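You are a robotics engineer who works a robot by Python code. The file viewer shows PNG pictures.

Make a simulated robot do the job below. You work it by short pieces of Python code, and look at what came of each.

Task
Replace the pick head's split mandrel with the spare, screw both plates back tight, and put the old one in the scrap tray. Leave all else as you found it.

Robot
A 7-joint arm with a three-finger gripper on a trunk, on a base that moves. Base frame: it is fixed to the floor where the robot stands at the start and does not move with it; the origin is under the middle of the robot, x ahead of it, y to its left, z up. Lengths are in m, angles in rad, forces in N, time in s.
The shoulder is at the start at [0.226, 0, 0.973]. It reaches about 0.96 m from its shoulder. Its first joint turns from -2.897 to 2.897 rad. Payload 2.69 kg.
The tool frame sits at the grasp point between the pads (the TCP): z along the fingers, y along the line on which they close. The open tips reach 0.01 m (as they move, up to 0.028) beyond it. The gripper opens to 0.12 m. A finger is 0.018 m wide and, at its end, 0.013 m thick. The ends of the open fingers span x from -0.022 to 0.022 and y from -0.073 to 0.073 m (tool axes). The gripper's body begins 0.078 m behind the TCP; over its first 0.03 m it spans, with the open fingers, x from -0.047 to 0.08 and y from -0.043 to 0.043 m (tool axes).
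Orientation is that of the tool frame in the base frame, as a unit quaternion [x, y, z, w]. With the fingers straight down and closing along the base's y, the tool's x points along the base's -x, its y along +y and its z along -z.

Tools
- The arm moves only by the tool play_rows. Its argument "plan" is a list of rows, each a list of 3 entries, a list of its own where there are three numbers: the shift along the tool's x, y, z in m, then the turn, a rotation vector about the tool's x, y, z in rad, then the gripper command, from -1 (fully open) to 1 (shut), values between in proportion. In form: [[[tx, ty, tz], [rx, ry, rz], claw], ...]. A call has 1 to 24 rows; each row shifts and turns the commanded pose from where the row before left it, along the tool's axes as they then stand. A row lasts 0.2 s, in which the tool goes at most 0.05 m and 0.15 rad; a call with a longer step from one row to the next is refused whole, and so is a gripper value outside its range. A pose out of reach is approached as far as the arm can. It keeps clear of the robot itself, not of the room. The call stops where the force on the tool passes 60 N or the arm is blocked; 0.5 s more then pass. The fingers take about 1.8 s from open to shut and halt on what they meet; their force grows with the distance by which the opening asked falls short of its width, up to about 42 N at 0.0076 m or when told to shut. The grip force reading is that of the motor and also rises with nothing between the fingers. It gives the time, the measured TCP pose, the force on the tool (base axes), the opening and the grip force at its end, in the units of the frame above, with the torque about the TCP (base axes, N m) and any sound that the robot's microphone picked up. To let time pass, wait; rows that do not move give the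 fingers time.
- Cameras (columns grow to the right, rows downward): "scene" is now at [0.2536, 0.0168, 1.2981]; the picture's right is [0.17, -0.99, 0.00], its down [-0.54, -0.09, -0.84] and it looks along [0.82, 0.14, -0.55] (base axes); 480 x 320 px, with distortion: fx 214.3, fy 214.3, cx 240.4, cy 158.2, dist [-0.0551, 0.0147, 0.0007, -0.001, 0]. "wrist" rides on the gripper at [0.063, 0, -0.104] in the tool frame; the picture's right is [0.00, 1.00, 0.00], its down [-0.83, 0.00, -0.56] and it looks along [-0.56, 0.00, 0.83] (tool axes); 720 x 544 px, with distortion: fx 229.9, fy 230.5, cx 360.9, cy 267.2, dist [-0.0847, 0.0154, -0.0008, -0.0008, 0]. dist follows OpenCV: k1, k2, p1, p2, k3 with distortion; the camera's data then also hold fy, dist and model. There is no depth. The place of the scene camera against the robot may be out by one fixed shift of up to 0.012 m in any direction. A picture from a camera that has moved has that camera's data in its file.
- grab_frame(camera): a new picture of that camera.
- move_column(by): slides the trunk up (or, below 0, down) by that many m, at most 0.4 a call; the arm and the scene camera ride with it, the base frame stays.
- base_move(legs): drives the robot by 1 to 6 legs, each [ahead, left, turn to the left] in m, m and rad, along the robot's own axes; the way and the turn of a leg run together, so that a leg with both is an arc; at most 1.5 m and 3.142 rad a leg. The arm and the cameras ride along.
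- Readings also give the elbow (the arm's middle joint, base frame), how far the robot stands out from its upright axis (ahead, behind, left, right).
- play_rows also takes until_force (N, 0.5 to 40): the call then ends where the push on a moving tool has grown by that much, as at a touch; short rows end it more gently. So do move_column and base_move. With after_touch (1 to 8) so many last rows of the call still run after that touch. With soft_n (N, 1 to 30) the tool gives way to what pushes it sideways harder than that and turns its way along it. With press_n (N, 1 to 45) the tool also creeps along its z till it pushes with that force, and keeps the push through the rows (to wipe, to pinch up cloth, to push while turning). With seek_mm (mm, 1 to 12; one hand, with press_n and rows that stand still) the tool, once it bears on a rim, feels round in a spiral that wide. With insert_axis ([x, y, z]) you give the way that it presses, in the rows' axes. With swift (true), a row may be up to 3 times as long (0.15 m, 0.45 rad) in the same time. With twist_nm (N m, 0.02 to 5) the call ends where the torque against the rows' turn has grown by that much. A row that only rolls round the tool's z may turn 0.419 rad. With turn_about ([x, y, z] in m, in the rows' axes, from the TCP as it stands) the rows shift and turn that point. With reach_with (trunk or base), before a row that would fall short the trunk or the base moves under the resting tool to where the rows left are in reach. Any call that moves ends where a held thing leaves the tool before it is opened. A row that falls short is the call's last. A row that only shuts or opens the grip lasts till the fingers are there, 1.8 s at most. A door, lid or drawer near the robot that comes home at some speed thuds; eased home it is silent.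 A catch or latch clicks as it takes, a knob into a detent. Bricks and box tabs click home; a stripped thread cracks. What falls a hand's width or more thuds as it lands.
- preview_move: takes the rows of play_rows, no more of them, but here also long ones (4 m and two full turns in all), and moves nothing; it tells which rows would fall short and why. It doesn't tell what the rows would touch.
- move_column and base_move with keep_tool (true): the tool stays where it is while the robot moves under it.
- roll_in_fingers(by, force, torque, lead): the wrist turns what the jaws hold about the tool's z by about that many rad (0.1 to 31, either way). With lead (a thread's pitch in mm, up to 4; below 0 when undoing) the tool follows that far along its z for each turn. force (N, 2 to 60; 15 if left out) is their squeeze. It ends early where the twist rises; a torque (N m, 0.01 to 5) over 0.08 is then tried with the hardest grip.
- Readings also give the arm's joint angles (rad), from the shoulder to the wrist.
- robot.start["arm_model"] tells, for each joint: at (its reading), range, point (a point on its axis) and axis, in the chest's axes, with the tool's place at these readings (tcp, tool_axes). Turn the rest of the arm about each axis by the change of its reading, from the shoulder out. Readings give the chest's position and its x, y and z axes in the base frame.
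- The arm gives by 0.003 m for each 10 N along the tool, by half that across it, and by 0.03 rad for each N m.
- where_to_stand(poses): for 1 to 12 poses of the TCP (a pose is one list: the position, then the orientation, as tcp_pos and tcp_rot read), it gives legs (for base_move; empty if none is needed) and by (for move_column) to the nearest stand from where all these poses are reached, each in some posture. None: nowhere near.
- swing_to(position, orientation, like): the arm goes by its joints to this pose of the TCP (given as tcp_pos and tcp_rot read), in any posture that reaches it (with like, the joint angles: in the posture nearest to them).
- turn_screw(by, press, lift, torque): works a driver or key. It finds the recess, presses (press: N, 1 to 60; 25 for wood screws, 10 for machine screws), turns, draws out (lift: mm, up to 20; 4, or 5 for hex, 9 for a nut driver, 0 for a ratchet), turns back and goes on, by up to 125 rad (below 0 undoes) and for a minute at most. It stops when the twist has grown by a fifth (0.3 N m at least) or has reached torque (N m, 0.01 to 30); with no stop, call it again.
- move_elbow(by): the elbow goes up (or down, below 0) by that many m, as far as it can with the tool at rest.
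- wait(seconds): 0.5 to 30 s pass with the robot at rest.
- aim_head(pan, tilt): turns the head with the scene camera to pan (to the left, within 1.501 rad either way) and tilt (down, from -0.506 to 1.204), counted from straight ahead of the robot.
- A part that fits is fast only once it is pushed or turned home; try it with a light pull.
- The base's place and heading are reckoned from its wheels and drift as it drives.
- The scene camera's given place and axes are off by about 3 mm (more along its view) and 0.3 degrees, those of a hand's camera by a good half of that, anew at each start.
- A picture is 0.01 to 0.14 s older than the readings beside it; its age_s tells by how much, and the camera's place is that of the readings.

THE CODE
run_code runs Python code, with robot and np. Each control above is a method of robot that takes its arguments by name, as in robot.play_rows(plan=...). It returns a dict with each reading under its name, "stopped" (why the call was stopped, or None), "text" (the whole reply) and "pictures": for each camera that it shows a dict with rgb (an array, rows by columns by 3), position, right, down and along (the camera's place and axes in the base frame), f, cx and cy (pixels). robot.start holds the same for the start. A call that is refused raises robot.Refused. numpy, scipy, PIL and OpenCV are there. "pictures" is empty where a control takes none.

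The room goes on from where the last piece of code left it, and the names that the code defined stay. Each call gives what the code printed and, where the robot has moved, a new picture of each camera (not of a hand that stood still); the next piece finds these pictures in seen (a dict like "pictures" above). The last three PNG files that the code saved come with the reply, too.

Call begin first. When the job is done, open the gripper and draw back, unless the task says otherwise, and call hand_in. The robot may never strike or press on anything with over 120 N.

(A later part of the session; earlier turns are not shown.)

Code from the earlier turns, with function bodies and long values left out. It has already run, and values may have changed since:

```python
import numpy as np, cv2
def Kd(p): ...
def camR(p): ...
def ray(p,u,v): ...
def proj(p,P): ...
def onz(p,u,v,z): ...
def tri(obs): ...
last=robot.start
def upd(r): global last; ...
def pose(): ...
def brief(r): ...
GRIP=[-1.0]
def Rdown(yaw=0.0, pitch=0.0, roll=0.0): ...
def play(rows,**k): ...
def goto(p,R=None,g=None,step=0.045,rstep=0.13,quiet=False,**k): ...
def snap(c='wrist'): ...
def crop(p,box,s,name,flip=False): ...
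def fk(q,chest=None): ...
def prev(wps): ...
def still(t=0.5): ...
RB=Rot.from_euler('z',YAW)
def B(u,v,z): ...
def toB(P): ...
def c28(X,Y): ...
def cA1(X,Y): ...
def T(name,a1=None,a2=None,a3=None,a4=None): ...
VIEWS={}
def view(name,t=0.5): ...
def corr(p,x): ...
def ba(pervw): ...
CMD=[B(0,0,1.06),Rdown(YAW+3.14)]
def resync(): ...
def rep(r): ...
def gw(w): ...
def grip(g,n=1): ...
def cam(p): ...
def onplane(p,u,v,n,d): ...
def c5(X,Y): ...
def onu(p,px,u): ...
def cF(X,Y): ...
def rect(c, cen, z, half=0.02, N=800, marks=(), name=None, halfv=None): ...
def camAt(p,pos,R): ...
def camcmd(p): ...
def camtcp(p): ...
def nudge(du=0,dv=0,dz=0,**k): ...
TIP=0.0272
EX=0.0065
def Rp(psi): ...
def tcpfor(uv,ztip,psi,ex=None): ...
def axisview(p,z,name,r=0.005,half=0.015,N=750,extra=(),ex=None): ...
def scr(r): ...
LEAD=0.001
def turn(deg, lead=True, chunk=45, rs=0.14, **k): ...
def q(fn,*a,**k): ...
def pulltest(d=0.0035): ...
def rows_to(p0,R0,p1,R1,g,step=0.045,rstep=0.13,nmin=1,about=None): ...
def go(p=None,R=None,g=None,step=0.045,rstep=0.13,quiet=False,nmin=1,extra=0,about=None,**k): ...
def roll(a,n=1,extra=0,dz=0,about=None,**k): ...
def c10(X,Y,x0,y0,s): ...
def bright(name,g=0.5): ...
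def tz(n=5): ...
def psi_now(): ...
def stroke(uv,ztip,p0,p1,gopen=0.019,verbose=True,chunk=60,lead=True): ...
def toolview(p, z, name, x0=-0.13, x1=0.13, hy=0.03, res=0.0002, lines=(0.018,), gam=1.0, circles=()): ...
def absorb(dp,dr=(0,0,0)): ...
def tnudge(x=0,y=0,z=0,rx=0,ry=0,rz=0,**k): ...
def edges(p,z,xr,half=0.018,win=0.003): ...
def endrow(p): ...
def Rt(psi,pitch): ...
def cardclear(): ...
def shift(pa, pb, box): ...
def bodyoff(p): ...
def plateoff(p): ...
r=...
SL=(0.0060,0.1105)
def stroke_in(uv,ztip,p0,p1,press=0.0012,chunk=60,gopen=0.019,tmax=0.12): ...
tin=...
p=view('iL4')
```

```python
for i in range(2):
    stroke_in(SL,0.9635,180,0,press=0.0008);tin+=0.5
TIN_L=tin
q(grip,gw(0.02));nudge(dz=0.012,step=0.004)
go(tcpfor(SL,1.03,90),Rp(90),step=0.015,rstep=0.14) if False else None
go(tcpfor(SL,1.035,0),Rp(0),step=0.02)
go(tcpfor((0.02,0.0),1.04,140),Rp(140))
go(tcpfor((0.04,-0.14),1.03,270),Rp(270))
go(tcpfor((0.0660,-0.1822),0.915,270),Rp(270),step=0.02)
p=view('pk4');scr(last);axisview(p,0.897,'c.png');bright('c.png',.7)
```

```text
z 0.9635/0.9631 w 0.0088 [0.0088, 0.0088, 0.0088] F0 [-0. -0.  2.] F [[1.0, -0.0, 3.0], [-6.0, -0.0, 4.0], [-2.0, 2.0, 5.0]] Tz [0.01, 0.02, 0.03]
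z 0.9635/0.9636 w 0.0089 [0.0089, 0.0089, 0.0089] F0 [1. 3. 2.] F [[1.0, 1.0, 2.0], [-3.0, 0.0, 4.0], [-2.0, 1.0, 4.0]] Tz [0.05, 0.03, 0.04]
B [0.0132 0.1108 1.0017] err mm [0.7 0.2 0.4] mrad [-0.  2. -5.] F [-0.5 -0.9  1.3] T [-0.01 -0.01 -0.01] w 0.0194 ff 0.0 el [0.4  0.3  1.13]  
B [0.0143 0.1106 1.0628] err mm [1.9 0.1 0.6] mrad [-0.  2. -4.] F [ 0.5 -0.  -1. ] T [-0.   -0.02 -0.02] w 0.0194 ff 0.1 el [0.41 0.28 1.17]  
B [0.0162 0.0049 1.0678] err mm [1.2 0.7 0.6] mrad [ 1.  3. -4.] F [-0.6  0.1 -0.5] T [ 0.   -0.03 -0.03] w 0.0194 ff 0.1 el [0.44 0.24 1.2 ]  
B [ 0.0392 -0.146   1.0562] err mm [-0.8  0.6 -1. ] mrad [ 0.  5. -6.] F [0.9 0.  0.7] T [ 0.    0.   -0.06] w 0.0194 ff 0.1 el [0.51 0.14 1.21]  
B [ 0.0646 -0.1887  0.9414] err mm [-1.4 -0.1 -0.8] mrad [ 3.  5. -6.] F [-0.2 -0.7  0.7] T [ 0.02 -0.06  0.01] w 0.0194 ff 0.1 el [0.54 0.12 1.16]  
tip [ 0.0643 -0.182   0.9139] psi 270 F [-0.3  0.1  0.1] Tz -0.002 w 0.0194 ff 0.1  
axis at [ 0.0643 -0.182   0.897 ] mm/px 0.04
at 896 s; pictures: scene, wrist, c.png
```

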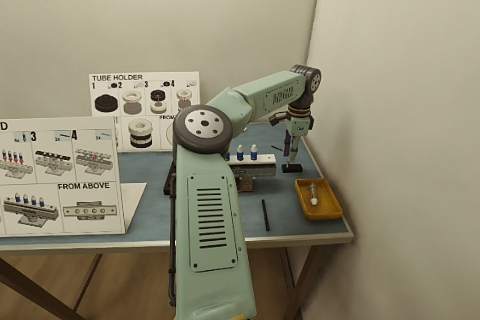

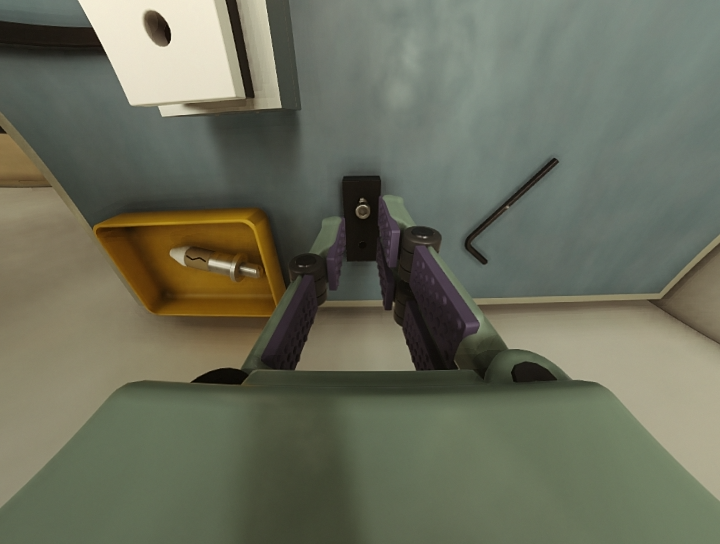

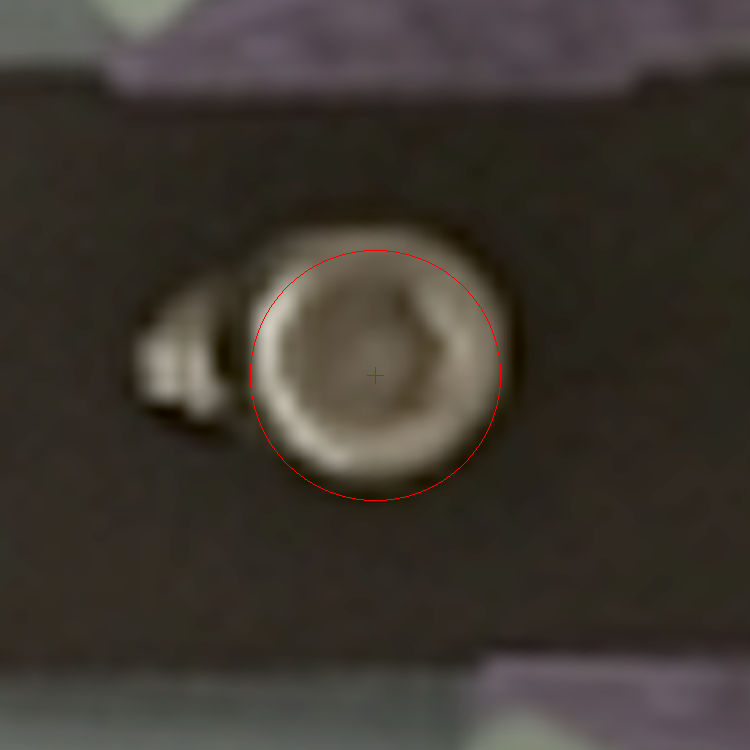

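```python
nudge(0.0007,0.0002,0)
r=go(np.r_[CMD[0][:2],0.8872+TIP],step=0.004,until_force=3)
p=view('pk5');scr(last);axisview(p,0.897,'a.png');bright('a.png',.7)
```

```text
B [ 0.0644 -0.1885  0.9411] err mm [-2.3 -0.  -1.1] mrad [-1.  4. -7.] F [ 0.6 -0.2  0.3] T [ 0.03 -0.01  0.01] w 0.0194 ff 0.1 el [0.54 0.12 1.15]  
B [ 0.067  -0.1885  0.9134] err mm [ 0.3 -0.  -1. ] mrad [-1.  4. -7.] F [ 0.5  0.2 -0.4] T [ 0.02 -0.    0.02] w 0.0194 ff 0.0 el [0.55 0.13 1.14]  
tip [ 0.0668 -0.1822  0.8865] psi 270 F [0.4 0.3 0. ] Tz 0.004 w 0.0194 ff 0.0  
axis at [ 0.0669 -0.1822  0.897 ] mm/px 0.04
at 898 s; pictures: scene, wrist, a.png
```

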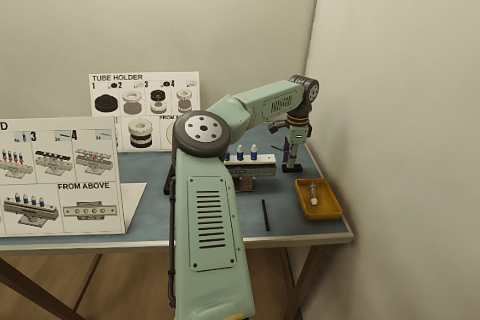

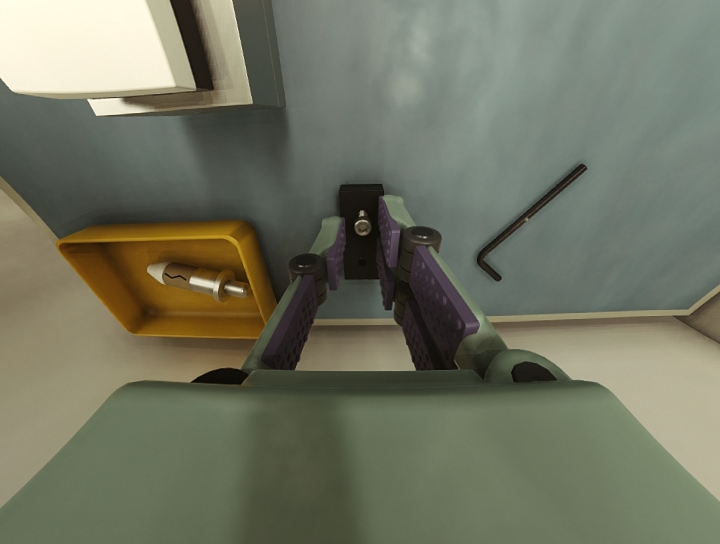

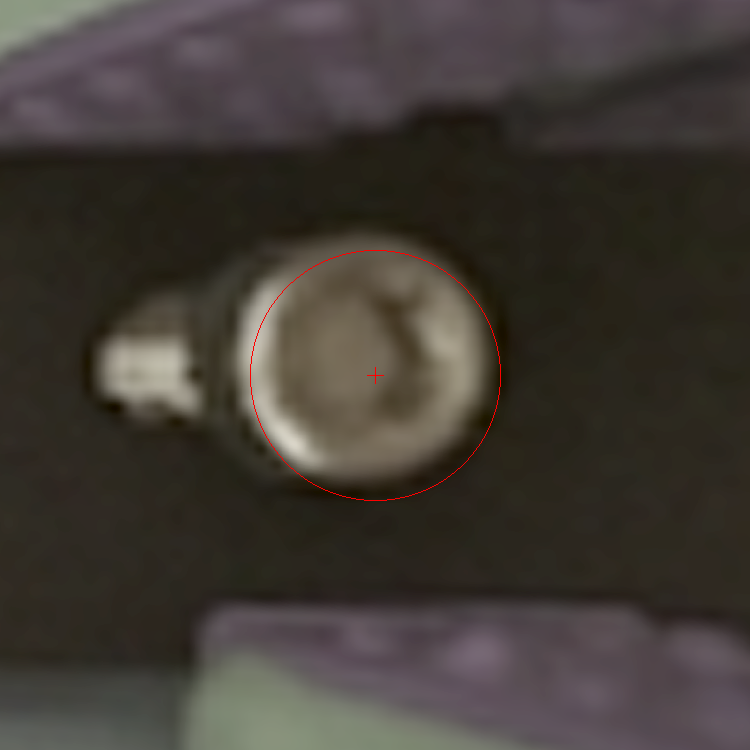

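```python
nudge(0.0005,0.0004,0)
p=view('pk6');axisview(p,0.897,'a.png');bright('a.png',.7)
grip(gw(0.002),2);scr(still())
assert last['width']>0.008
for i in range(4):
    r=nudge(dz=0.005,step=0.002,extra=2)
    assert np.linalg.norm(r['mean force'])<5 and r['width']>0.008
go(tcpfor((0.066,-0.182),1.005,270),Rp(270),step=0.02)
go(tcpfor((0.0098,-0.1050),1.005,270),Rp(270),step=0.02)
go(tcpfor((0.0098,-0.1050),0.992,270),Rp(270),step=0.005)
p=view('iR1');scr(last);axisview(p,0.9605,'b.png',r=0.0036);crop(p,(320,165,405,250),10,'c.png')
```

```text
B [ 0.0669 -0.1877  0.9136] err mm [-0.3  0.4 -0.8] mrad [-1.  4. -7.] F [-0.2 -0.8 -0.6] T [-0.04  0.03  0.01] w 0.0194 ff 0.1 el [0.55 0.13 1.14]  
axis at [ 0.0669 -0.1813  0.897 ] mm/px 0.04
B [ 0.0669 -0.1878  0.9136] err mm [-0.3  0.3 -0.8] mrad [-1.  4. -7.] F [ 0.   0.1 -0.2] T [-0.04 -0.04  0.03] w 0.01 ff 41.7 el [0.55 0.13 1.14]  
tip [ 0.0668 -0.1813  0.8864] psi 270 F [0.1 0.2 0. ] Tz -0.048 w 0.01 ff 41.9  
B [ 0.0664 -0.1894  0.9192] err mm [-0.8 -1.3 -0.2] mrad [-1.  7. -6.] F [-1.7 -0.1 -0.6] T [ 0.    0.01 -0.01] w 0.01 ff 41.8 el [0.55 0.13 1.15]  
B [ 0.0669 -0.1889  0.9237] err mm [-0.3 -0.8 -0.7] mrad [ 0.  5. -6.] F [-0.1  0.1 -0.4] T [-0.02 -0.01  0.03] w 0.01 ff 41.6 el [0.54 0.13 1.15]  
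B [ 0.0667 -0.1874  0.9297] err mm [-0.5  0.6  0.3] mrad [ 0.  5. -6.] F [-0.  -0.  -0.1] T [-0.01  0.    0.01] w 0.01 ff 41.7 el [0.55 0.13 1.15]  
B [ 0.0672 -0.1895  0.9339] err mm [-0.  -1.4 -0.5] mrad [ 0.  5. -6.] F [-0.   0.2 -0. ] T [0.   0.01 0.01] w 0.01 ff 41.3 el [0.55 0.12 1.15]  
B [ 0.0648 -0.1877  1.0323] err mm [-1.2  0.9  0.1] mrad [ 0.  5. -7.] F [0.9 0.6 0.2] T [-0.   -0.01  0.02] w 0.01 ff 42.2 el [0.54 0.1  1.19]  
B [ 0.0096 -0.1115  1.0332] err mm [-0.2  0.   1. ] mrad [-3.  6. -7.] F [ 0.4 -0.9  0.3] T [-0.01  0.01  0.04] w 0.01 ff 41.6 el [0.48 0.19 1.2 ]  
B [ 0.0107 -0.1107  1.0199] err mm [0.9 0.8 0.7] mrad [ 0.  5. -7.] F [0.4 0.1 0.7] T [-0.   -0.02 -0.03] w 0.01 ff 41.6 el [0.48 0.2  1.2 ]  
tip [ 0.0105 -0.1044  0.9929] psi 270 F [ 0.  -0.4  0.2] Tz 0.008 w 0.01 ff 41.2  
axis at [ 0.0103 -0.1044  0.9605] mm/px 0.04
at 910 s; pictures: scene, wrist, a.png, b.png, c.png
```

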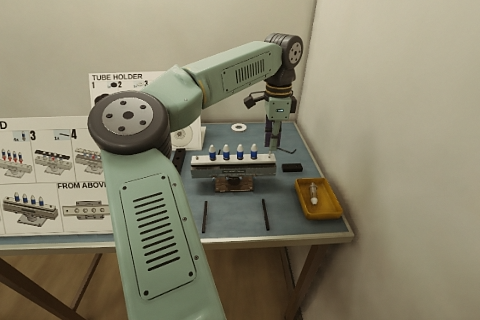

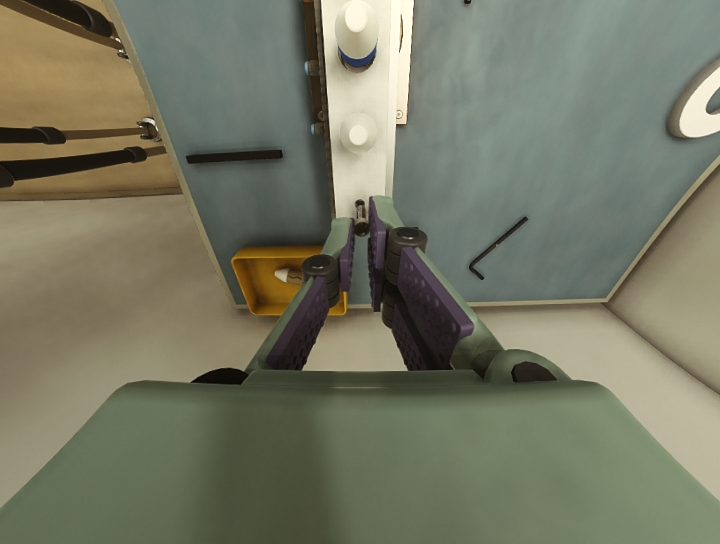

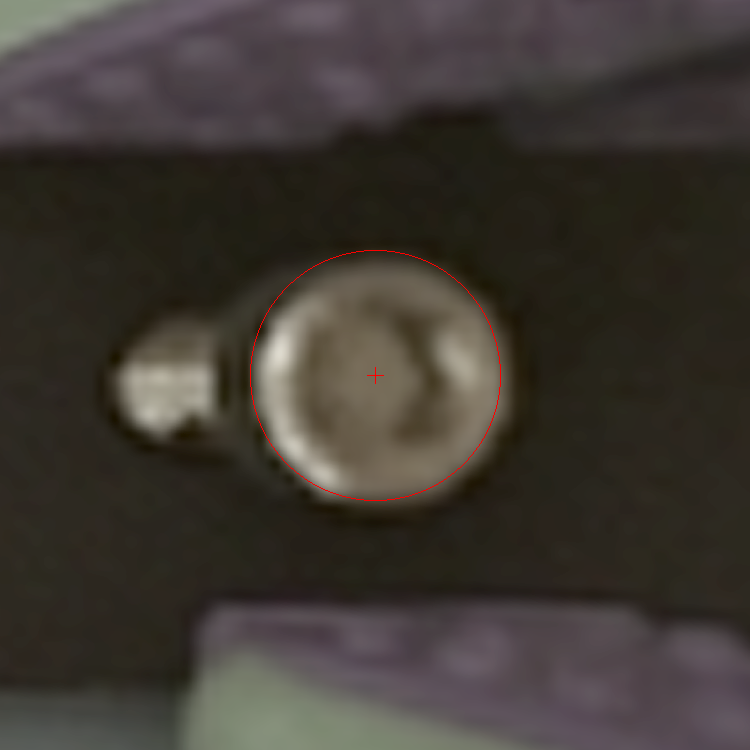

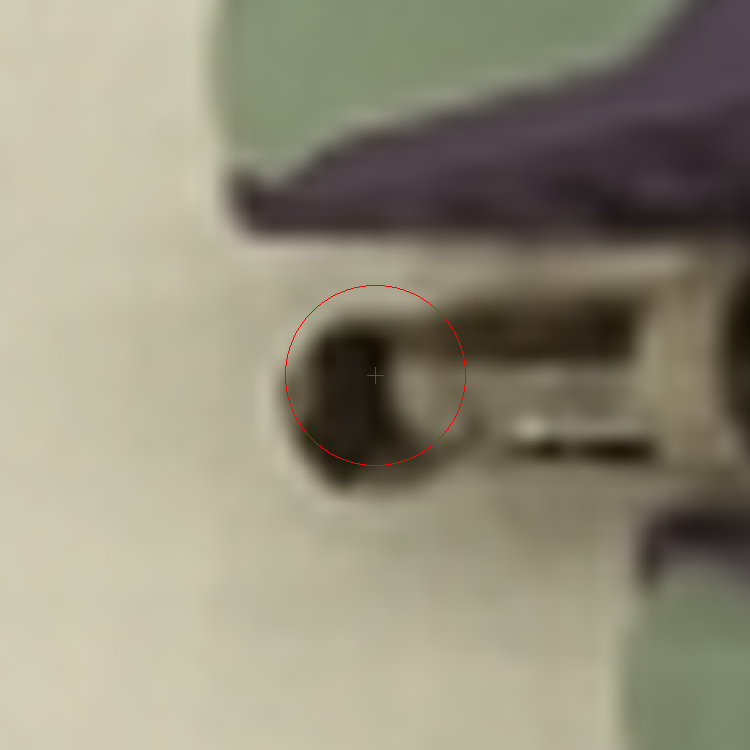

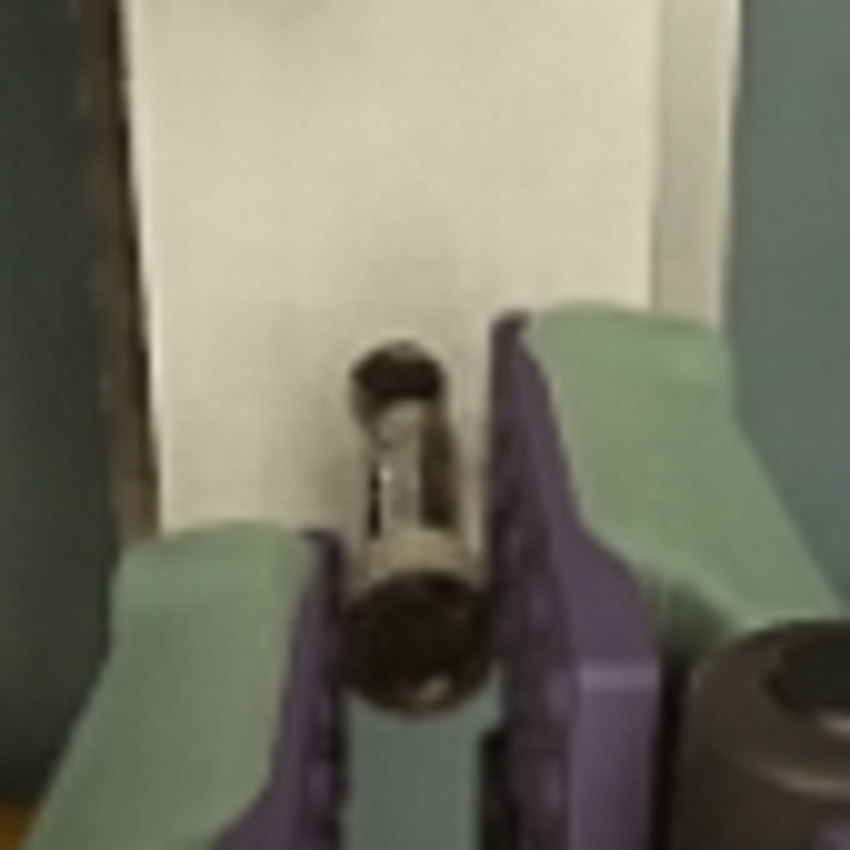

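```python
nudge(-0.0008,0,-0.0085,step=0.003,until_force=2.5)
p=view('iR2');scr(last);axisview(p,0.9605,'b.png',r=0.0036)
```

```text
B [ 0.0079 -0.1111  1.0095] err mm [-1.1  0.5 -1.2] mrad [ 0.  5. -9.] F [-0.3  0.2 -0.5] T [-0.03  0.03 -0.03] w 0.01 ff 41.9 el [0.48 0.2  1.19]  
tip [ 0.0079 -0.1045  0.9824] psi 270 F [-0.2  0.1  0.3] Tz 0.037 w 0.01 ff 42.0  
axis at [ 0.0077 -0.1045  0.9605] mm/px 0.04
at 912 s; pictures: scene, wrist, b.png
```

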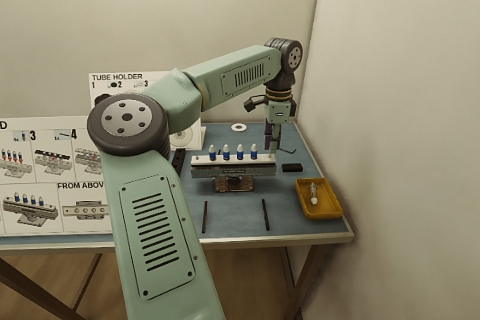

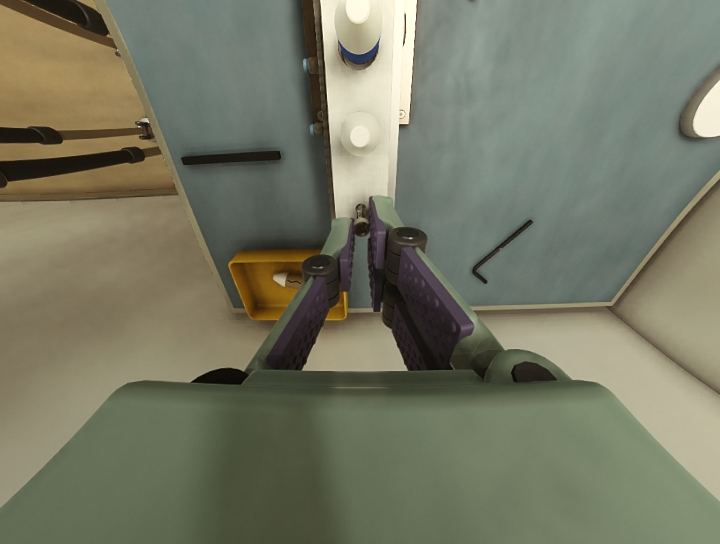

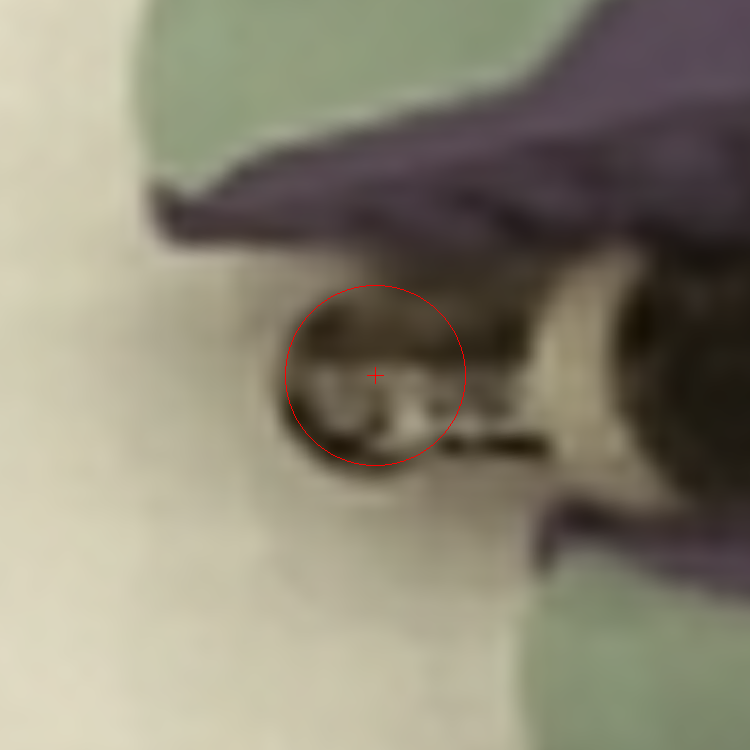

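```python
r=go(np.r_[CMD[0][:2],0.972+TIP],step=0.001,until_force=3);scr(still())
if not r['stopped']:
    r=go(np.r_[CMD[0][:2],0.959+TIP],step=0.001,until_force=3);scr(still())
p=view('iR3');axisview(p,0.9718,'b.png');bright('b.png',.7)
```

```text
B [ 0.0097 -0.1123  1.0059] err mm [ 0.7 -0.8  0. ] mrad [-1.  7. -9.] F [-0.7 -0.4 -0.4] T [ 0.02 -0.01 -0.02] w 0.01 ff 42.2 el [0.48 0.2  1.19] stopped in row 8: the force on the tool changed by as much as was asked; the commanded pose now lies on the row's line, as far along as the tool got 
tip [ 0.0096 -0.1059  0.9787] psi 270 F [0.2 0.1 0.4] Tz 0.002 w 0.01 ff 41.5  
axis at [ 0.0096 -0.1059  0.9718] mm/px 0.04
at 915 s; pictures: scene, wrist, b.png
```

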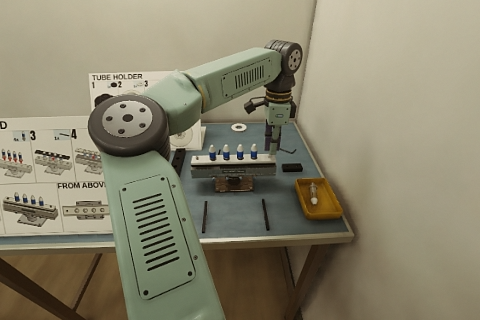

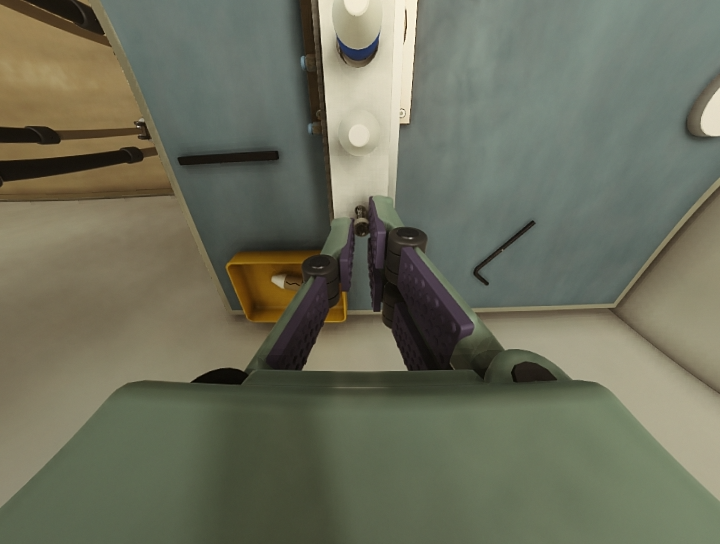

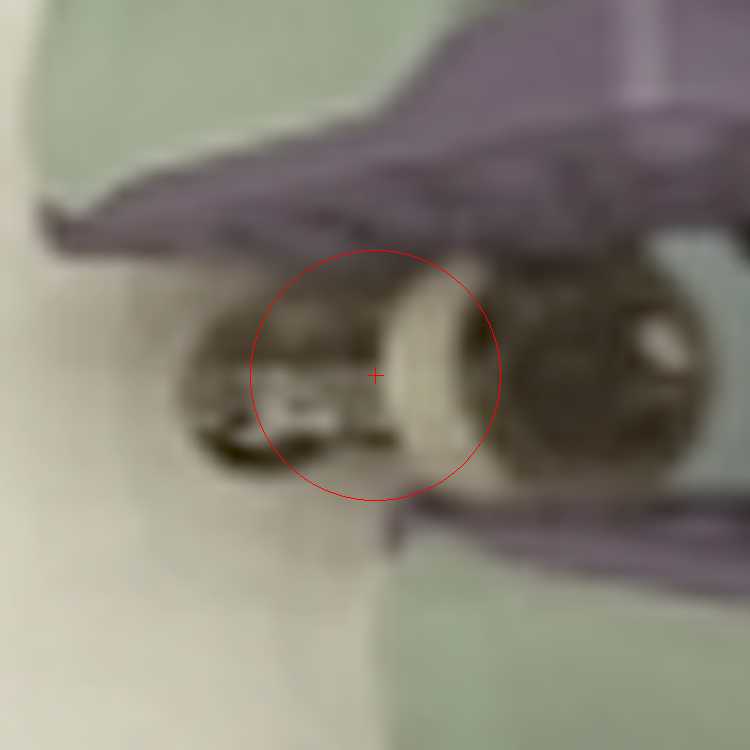

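```python
nudge(dz=0.001);nudge(-0.0007,0.0002)
p=view('iR4');scr(last);axisview(p,0.9605,'a.png',r=0.0036)
r=go(np.r_[CMD[0][:2],0.972+TIP],step=0.001,until_force=3);scr(still())
if not r['stopped']:
    r=go(np.r_[CMD[0][:2],0.959+TIP],step=0.001,until_force=3);scr(still())
p=view('iR5');axisview(p,0.9718,'b.png');bright('b.png',.7)
```

```text
B [ 0.0087 -0.1121  1.0067] err mm [-0.3 -0.6 -0.2] mrad [-1.  7. -9.] F [ 0.3  0.5 -0.3] T [ 0.    0.01 -0.01] w 0.01 ff 41.4 el [0.48 0.2  1.19]  
B [ 0.0088 -0.1122  1.0066] err mm [ 0.5 -0.8 -0.3] mrad [-1.  7. -9.] F [ 0.7 -0.7  0.1] T [0.   0.01 0.02] w 0.01 ff 42.1 el [0.48 0.2  1.19]  
tip [ 0.0087 -0.1057  0.9795] psi 270 F [0.  0.  0.1] Tz -0.011 w 0.01 ff 41.5  
axis at [ 0.0085 -0.1057  0.9605] mm/px 0.04
B [ 0.0083 -0.1118  0.9982] err mm [-0.  -0.5 -1. ] mrad [-1.  7. -9.] F [-0.3  1.   0.1] T [-0.02  0.02 -0.01] w 0.01 ff 41.7 el [0.48 0.2  1.19]  
tip [ 0.0081 -0.1054  0.971 ] psi 270 F [ 0.1  0.3 -0.2] Tz -0.012 w 0.01 ff 41.7  
B [ 0.0077 -0.1106  0.9979] err mm [-0.6  0.7  0. ] mrad [-1.  7. -9.] F [-0.5  0.1 -0.2] T [ 0.02 -0.    0.01] w 0.01 ff 41.8 el [0.48 0.2  1.19] stopped in row 4: the force on the tool changed by as much as was asked; the commanded pose now lies on the row's line, as far along as the tool got 
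tip [ 0.0076 -0.1041  0.9707] psi 270 F [-0.3  0.1  0.3] Tz 0.004 w 0.01 ff 41.7  
axis at [ 0.0076 -0.1041  0.9718] mm/px 0.04
at 921 s; pictures: scene, wrist, a.png, b.png
```

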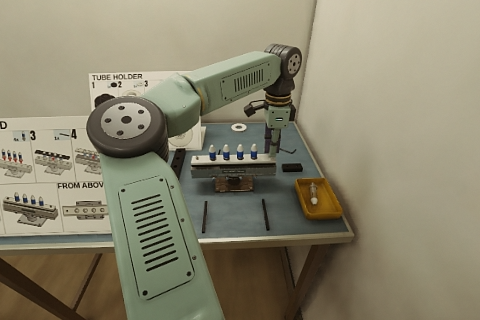

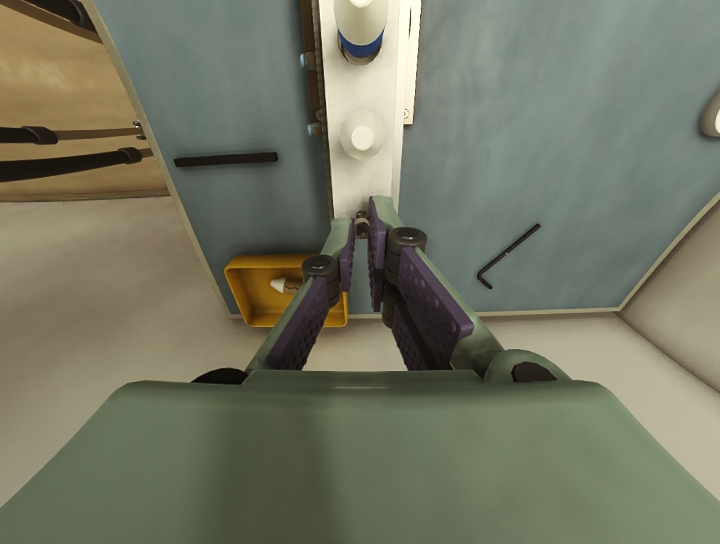

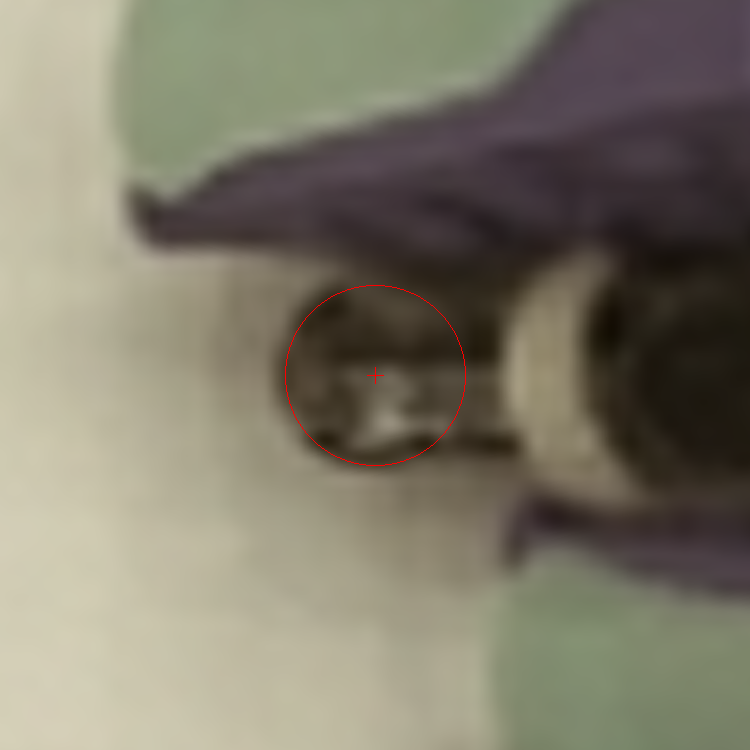

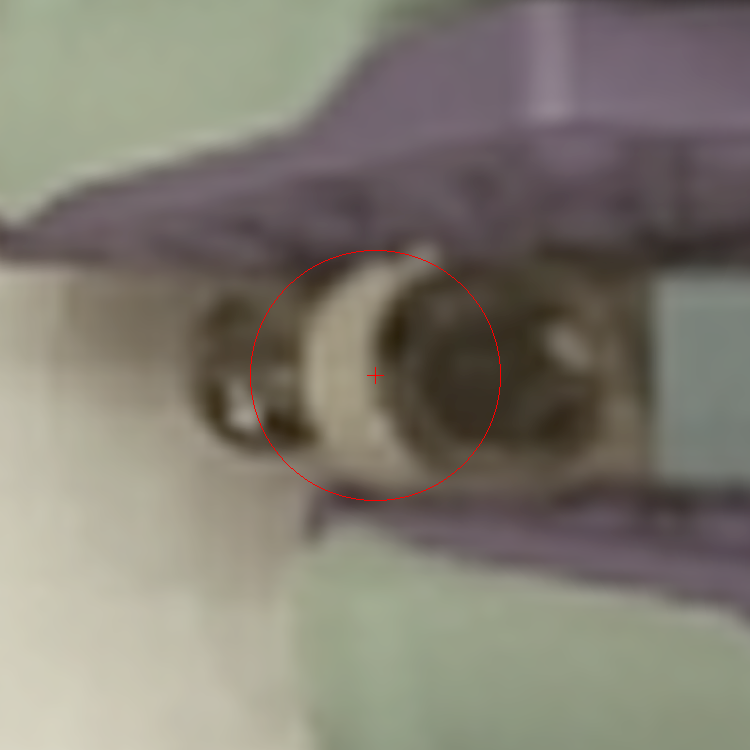

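```python
print(CMD, GRIP, psi_now())
print(last['text'] if isinstance(last,dict) else last)
```

```text
[array([0.7805, 0.0026, 0.9979]), Rotation.from_matrix(array([[-0.2014,  0.9795, -0.0004],
                            [ 0.9795,  0.2014,  0.0003],
                            [ 0.0004, -0.0003, -1.    ]]))] [0.9666666666666667] 270.01880071185263
time_s: 920.9
tcp_pos: [0.7798, 0.0032, 0.9979]
tcp_rot: [0.635, 0.772, -0.003, -0.002]
contact_force: [-0.3, -0.1, 1.0]
mean force: [-0.25, 0.19, 0.22]
wrist_torque: [0.02, 0.02, -0.01]
width: 0.01
finger_force: 42.0
joint angles: [-0.773, 2.011, 1.539, 1.426, 1.134, 1.663, -2.443]
elbow: [0.4826, 0.2023, 1.1862]
trunk travel left (down, up): [-0.609, 0.004]
robot x, y, heading: [-0.0012, 0.0009, -0.002]
stands out: [0.833, 0.306, 0.306, 0.306]
chest position: [0.1252, 0.0006, 1.0324]
chest axes: [[1.0, 0.0, 0.0], [0.0, 1.0, 0.0], [0.0, 0.0, 1.0]]
head pan, tilt: [0.171, 0.649]
at 921 s; pictures: none, as the robot has not moved
```

```python
r=still(0.5);scr(r)
print(toB(CMD[0]+CMD[1].apply([EX,0,TIP])))
p=view('r_in1')
from PIL import Image
Image.fromarray(p['rgb']).resize((1440,1088),Image.LANCZOS).save('a.png')
```

```text
tip [ 0.0076 -0.1041  0.9707] psi 270 F [-0.3 -0.2 -0.3] Tz 0.018 w 0.01 ff 42.2  
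[ 0.0083 -0.1048  0.9707]
at 922 s; pictures: scene, wrist, a.png
```

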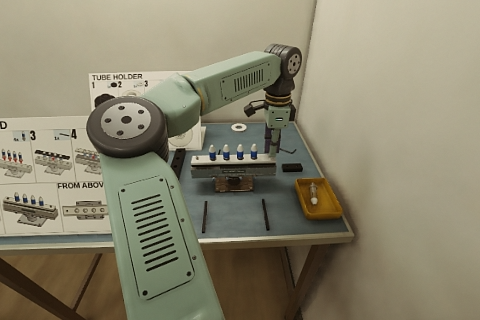

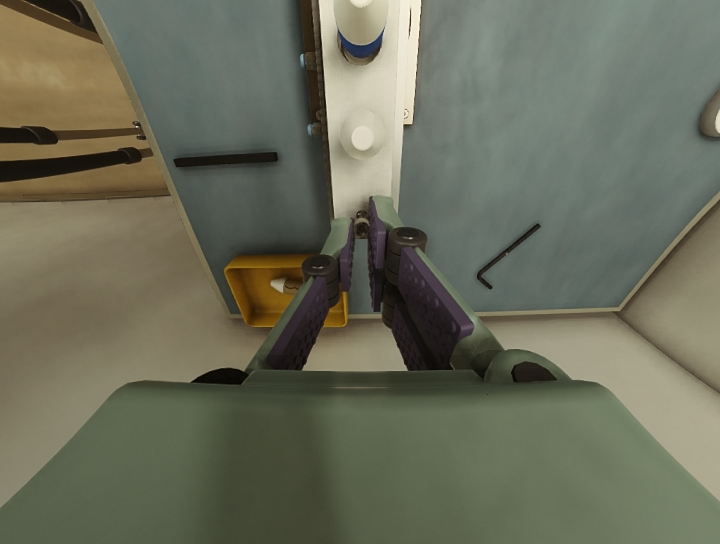

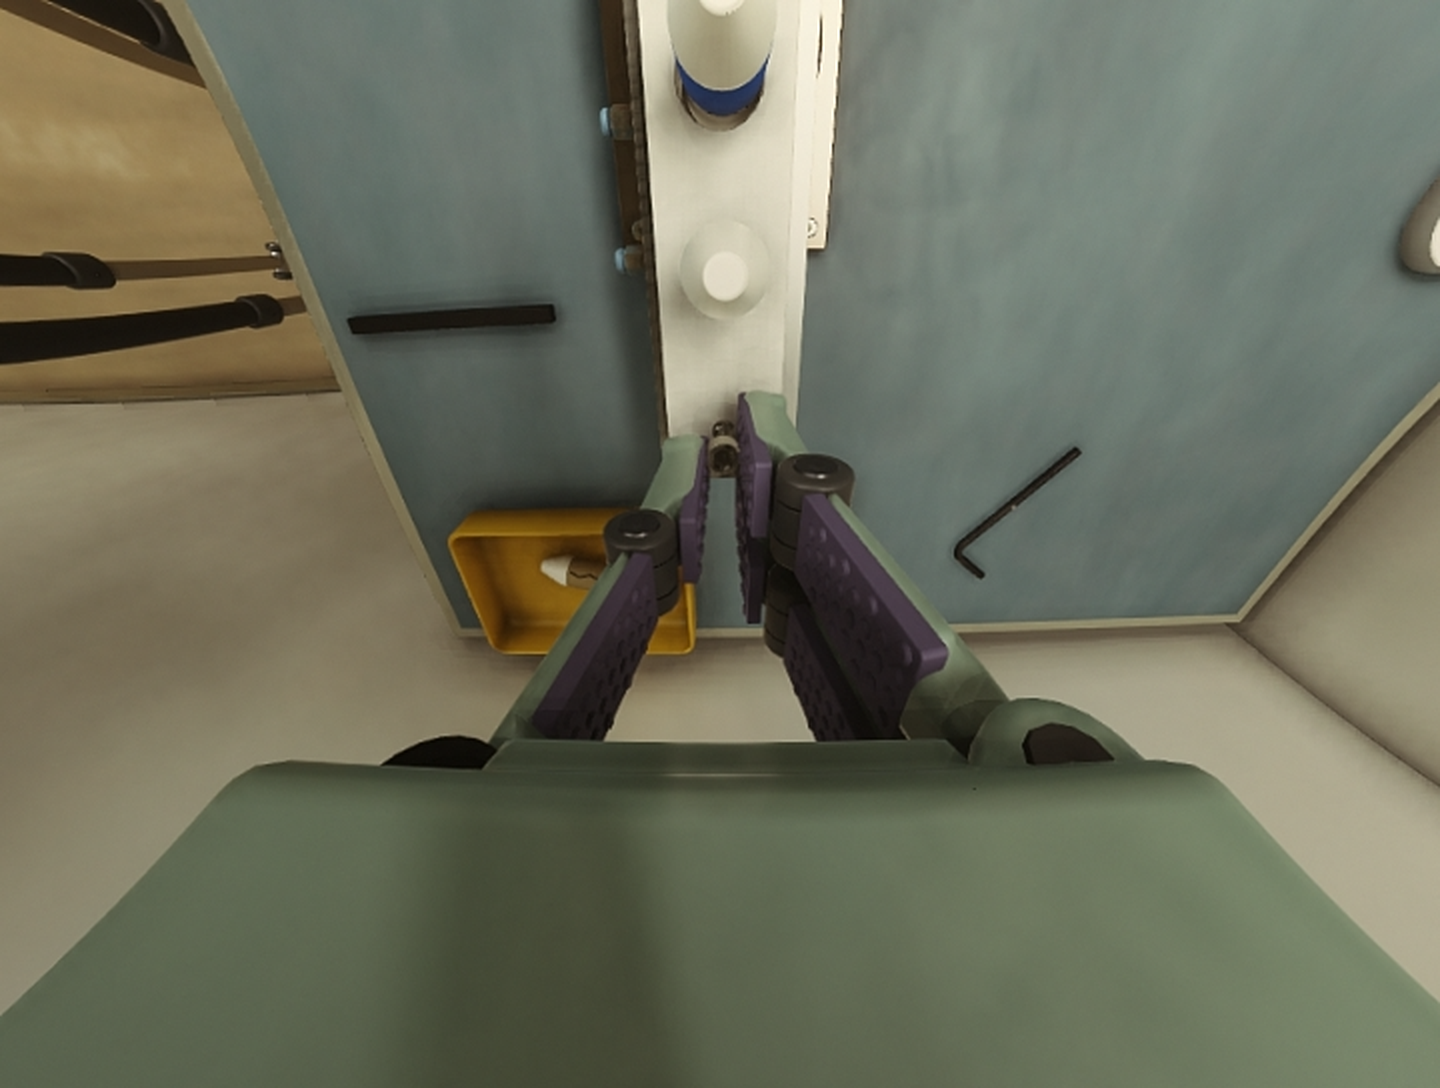

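```python
crop(VIEWS['r_in1'],(330,180,400,260),12,'a.png')
r=q(nudge,dz=0.0012);scr(r)
r=q(nudge,du=0.0008,extra=2);scr(r)
r=q(go,np.r_[CMD[0][:2],0.959+TIP],step=0.001,until_force=3);scr(r)
r=still(0.5);scr(r)
print(toB(CMD[0]+CMD[1].apply([EX,0,TIP])))
```

```text
tip [ 0.008  -0.105   0.9716] psi 270 F [0.4 0.4 0. ] Tz 0.053 w 0.01 ff 41.7  
tip [ 0.0076 -0.1049  0.972 ] psi 270 F [-0.2 -0.2  0.4] Tz 0.023 w 0.01 ff 42.1  
tip [ 0.0101 -0.1039  0.96  ] psi 270 F [ 0.6  1.2 -0.4] Tz -0.006 w 0.01 ff 41.9 stopped in row 13: the force on the tool changed by as much as was asked; the commanded pose now lies on the row's line, as far along as the tool got 
tip [ 0.0101 -0.104   0.96  ] psi 270 F [-0.   1.9  0.1] Tz 0.012 w 0.01 ff 42.1  
[ 0.0091 -0.1048  0.96  ]
at 927 s; pictures: scene, wrist, a.png
```

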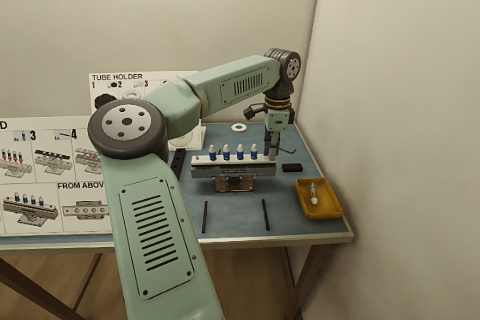

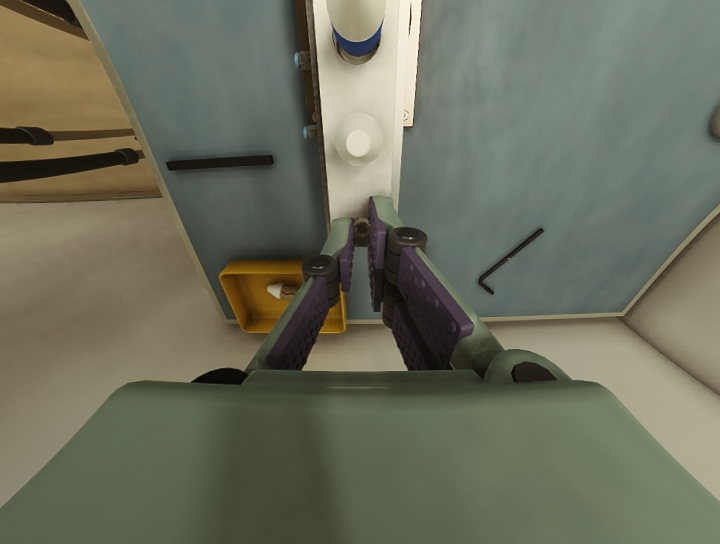

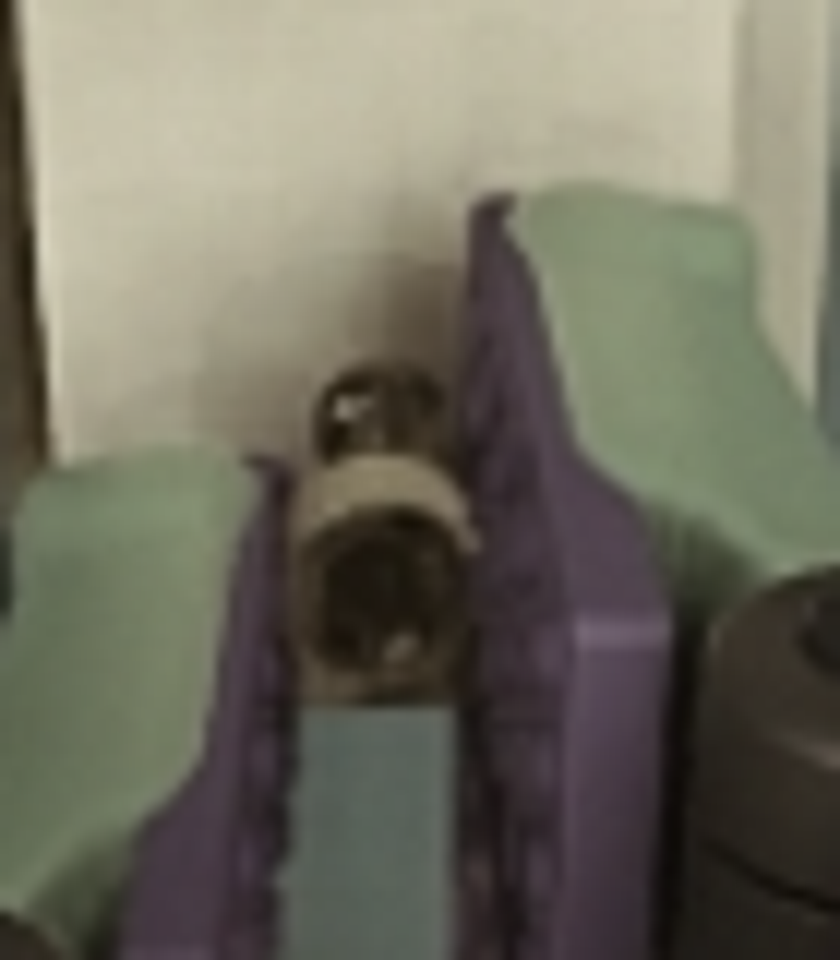

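```python
r=q(nudge,dz=0.0008);scr(r)
q(grip,gw(0.019),2)
SR=(0.0098,-0.1050)
r=q(go,tcpfor(SR,0.9645,270),Rp(270),step=0.004);scr(r)
p=view('r_in2')
axisview(p,0.9715,'a.png')
crop(p,(330,180,400,260),12,'b.png')
```

```text
tip [ 0.0101 -0.104   0.96  ] psi 270 F [ 2.   2.2 -1.6] Tz 0.023 w 0.01 ff 41.4  
tip [ 0.0107 -0.1066  0.9659] psi 270 F [-0.5  0.7 -0.1] Tz 0.007 w 0.0193 ff 0.1  
axis at [ 0.0105 -0.1065  0.9715] mm/px 0.04
at 929 s; pictures: scene, wrist, a.png, b.png
```

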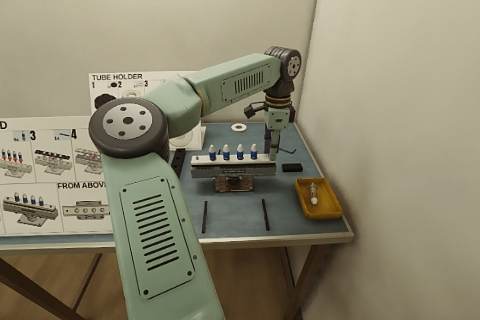

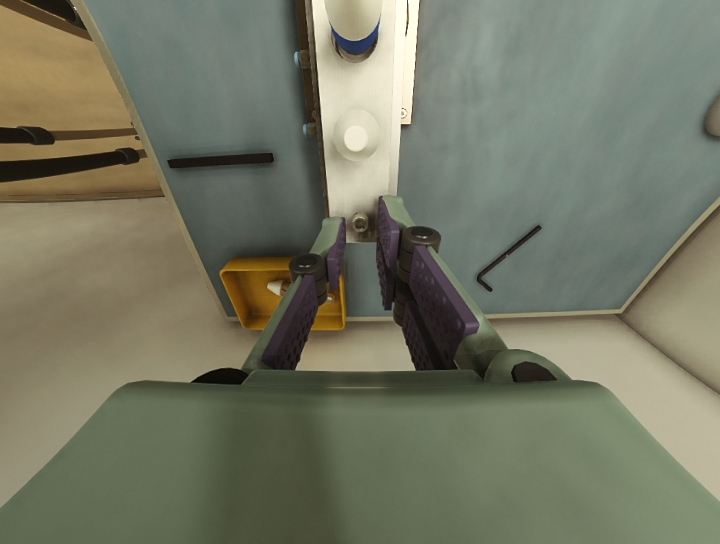

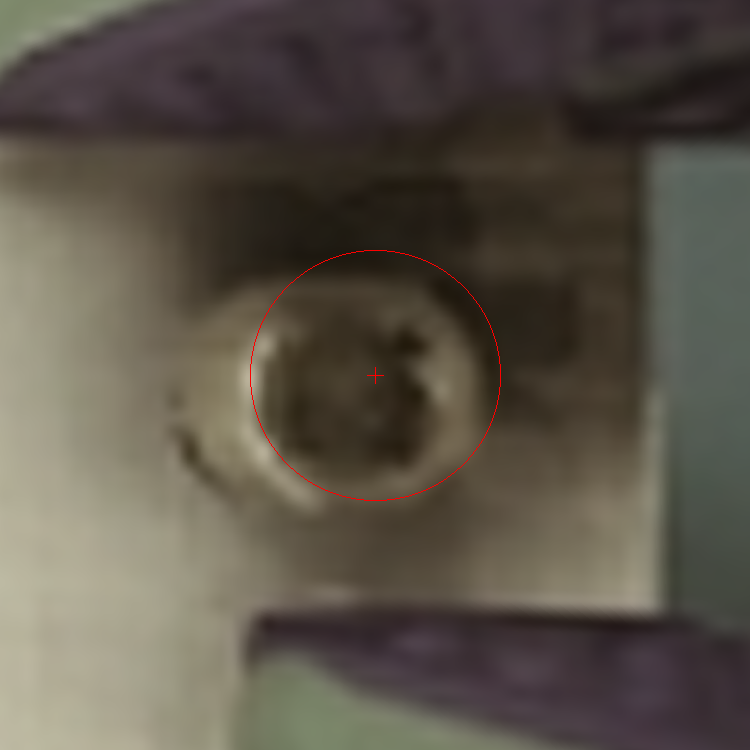

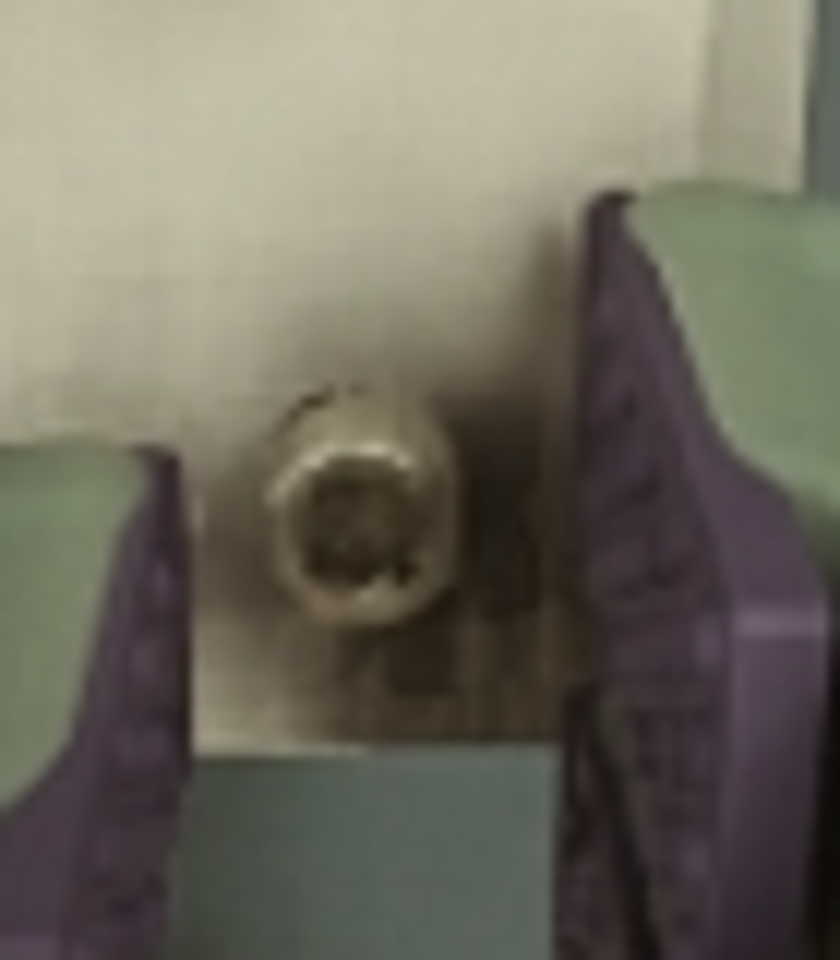

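```python
SR=(0.0098,-0.1053)
TIN_R=0
for i in range(2):
    stroke_in(SR,0.9645,270,90,press=0.0018);TIN_R+=0.5
q(nudge,dz=0.0018)
pulltest(0.003)
```

```text
z 0.9645/0.9645 w 0.0087 [0.0087, 0.0087, 0.0087] F0 [0. 1. 4.] F [[-1.0, -1.0, 3.0], [-2.0, 2.0, 5.0], [-1.0, 0.0, 4.0]] Tz [-0.01, -0.0, 0.02]
z 0.9645/0.9652 w 0.0085 [0.0085, 0.0085, 0.0085] F0 [-0.  0.  2.] F [[4.0, 1.0, 5.0], [0.0, -1.0, 6.0], [-2.0, -0.0, 4.0]] Tz [-0.02, 0.04, 0.03]
   pull Fz -6.8 tip z 0.9653
at 953 s; pictures: scene, wrist
```

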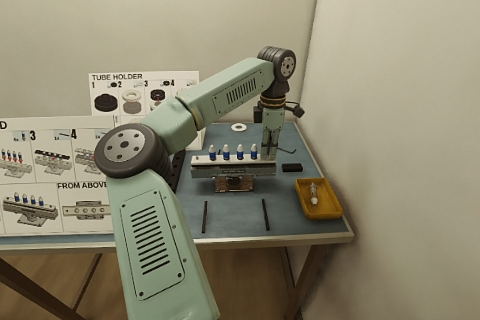

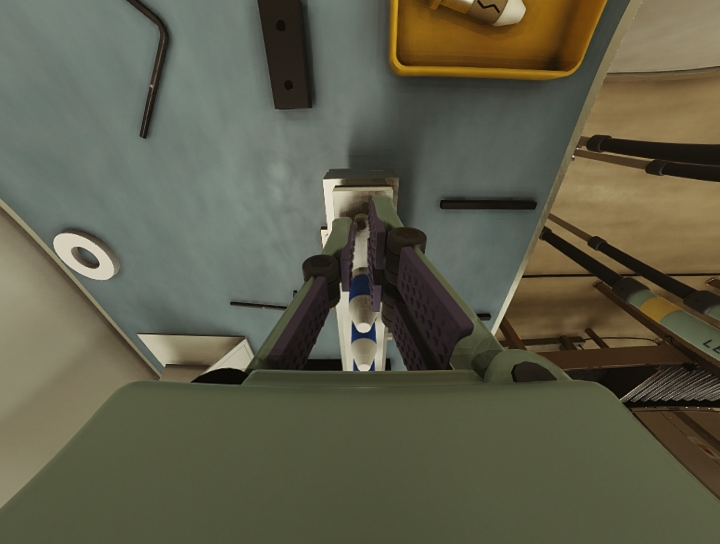

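```python
for i in range(6):
    z=max(0.9622,0.9605+(5.3-TIN_R)*0.001)
    o=stroke_in(SR,z,270,90,press=0.0006);TIN_R+=0.5
    print(TIN_R)
    if o[-1]['tz']>0.12: break
```

```text
z 0.9648/0.9653 w 0.009 [0.009, 0.009, 0.009] F0 [-1.  0.  0.] F [[-2.0, -2.0, 2.0], [-2.0, -2.0, 3.0], [-1.0, 3.0, 2.0]] Tz [0.02, -0.0, 0.03]
1.5
z 0.9643/0.9643 w 0.0088 [0.0088, 0.0088, 0.0088] F0 [-1. -0. -0.] F [[-1.0, 1.0, 1.0], [-2.0, -1.0, 1.0], [-1.0, 1.0, -1.0]] Tz [0.01, 0.01, -0.01]
2.0
z 0.9638/0.9637 w 0.0089 [0.0089, 0.0089, 0.0089] F0 [0. 0. 2.] F [[-5.0, -1.0, 2.0], [-3.0, 1.0, 2.0], [-1.0, 3.0, 3.0]] Tz [0.02, 0.02, 0.02]
2.5
z 0.9633/0.9634 w 0.0086 [0.0086, 0.0086, 0.0086] F0 [0. 1. 1.] F [[2.0, 2.0, 3.0], [4.0, -1.0, 3.0], [0.0, -1.0, 3.0]] Tz [0.03, -0.03, -0.01]
3.0
z 0.9628/0.9637 w 0.009 [0.009, 0.009, 0.009] F0 [1. 0. 2.] F [[-1.0, 2.0, 2.0], [1.0, 0.0, 2.0], [4.0, -1.0, 3.0]] Tz [0.01, -0.03, -0.03]
3.5
z 0.9623/0.9616 w 0.0086 [0.0086, 0.0086, 0.0086] F0 [-2. -1.  0.] F [[-3.0, 1.0, 0.0], [-1.0, -1.0, -0.0], [-3.0, 2.0, 0.0]] Tz [0.01, 0.02, -0.02]
4.0
at 1039 s; pictures: scene, wrist
```

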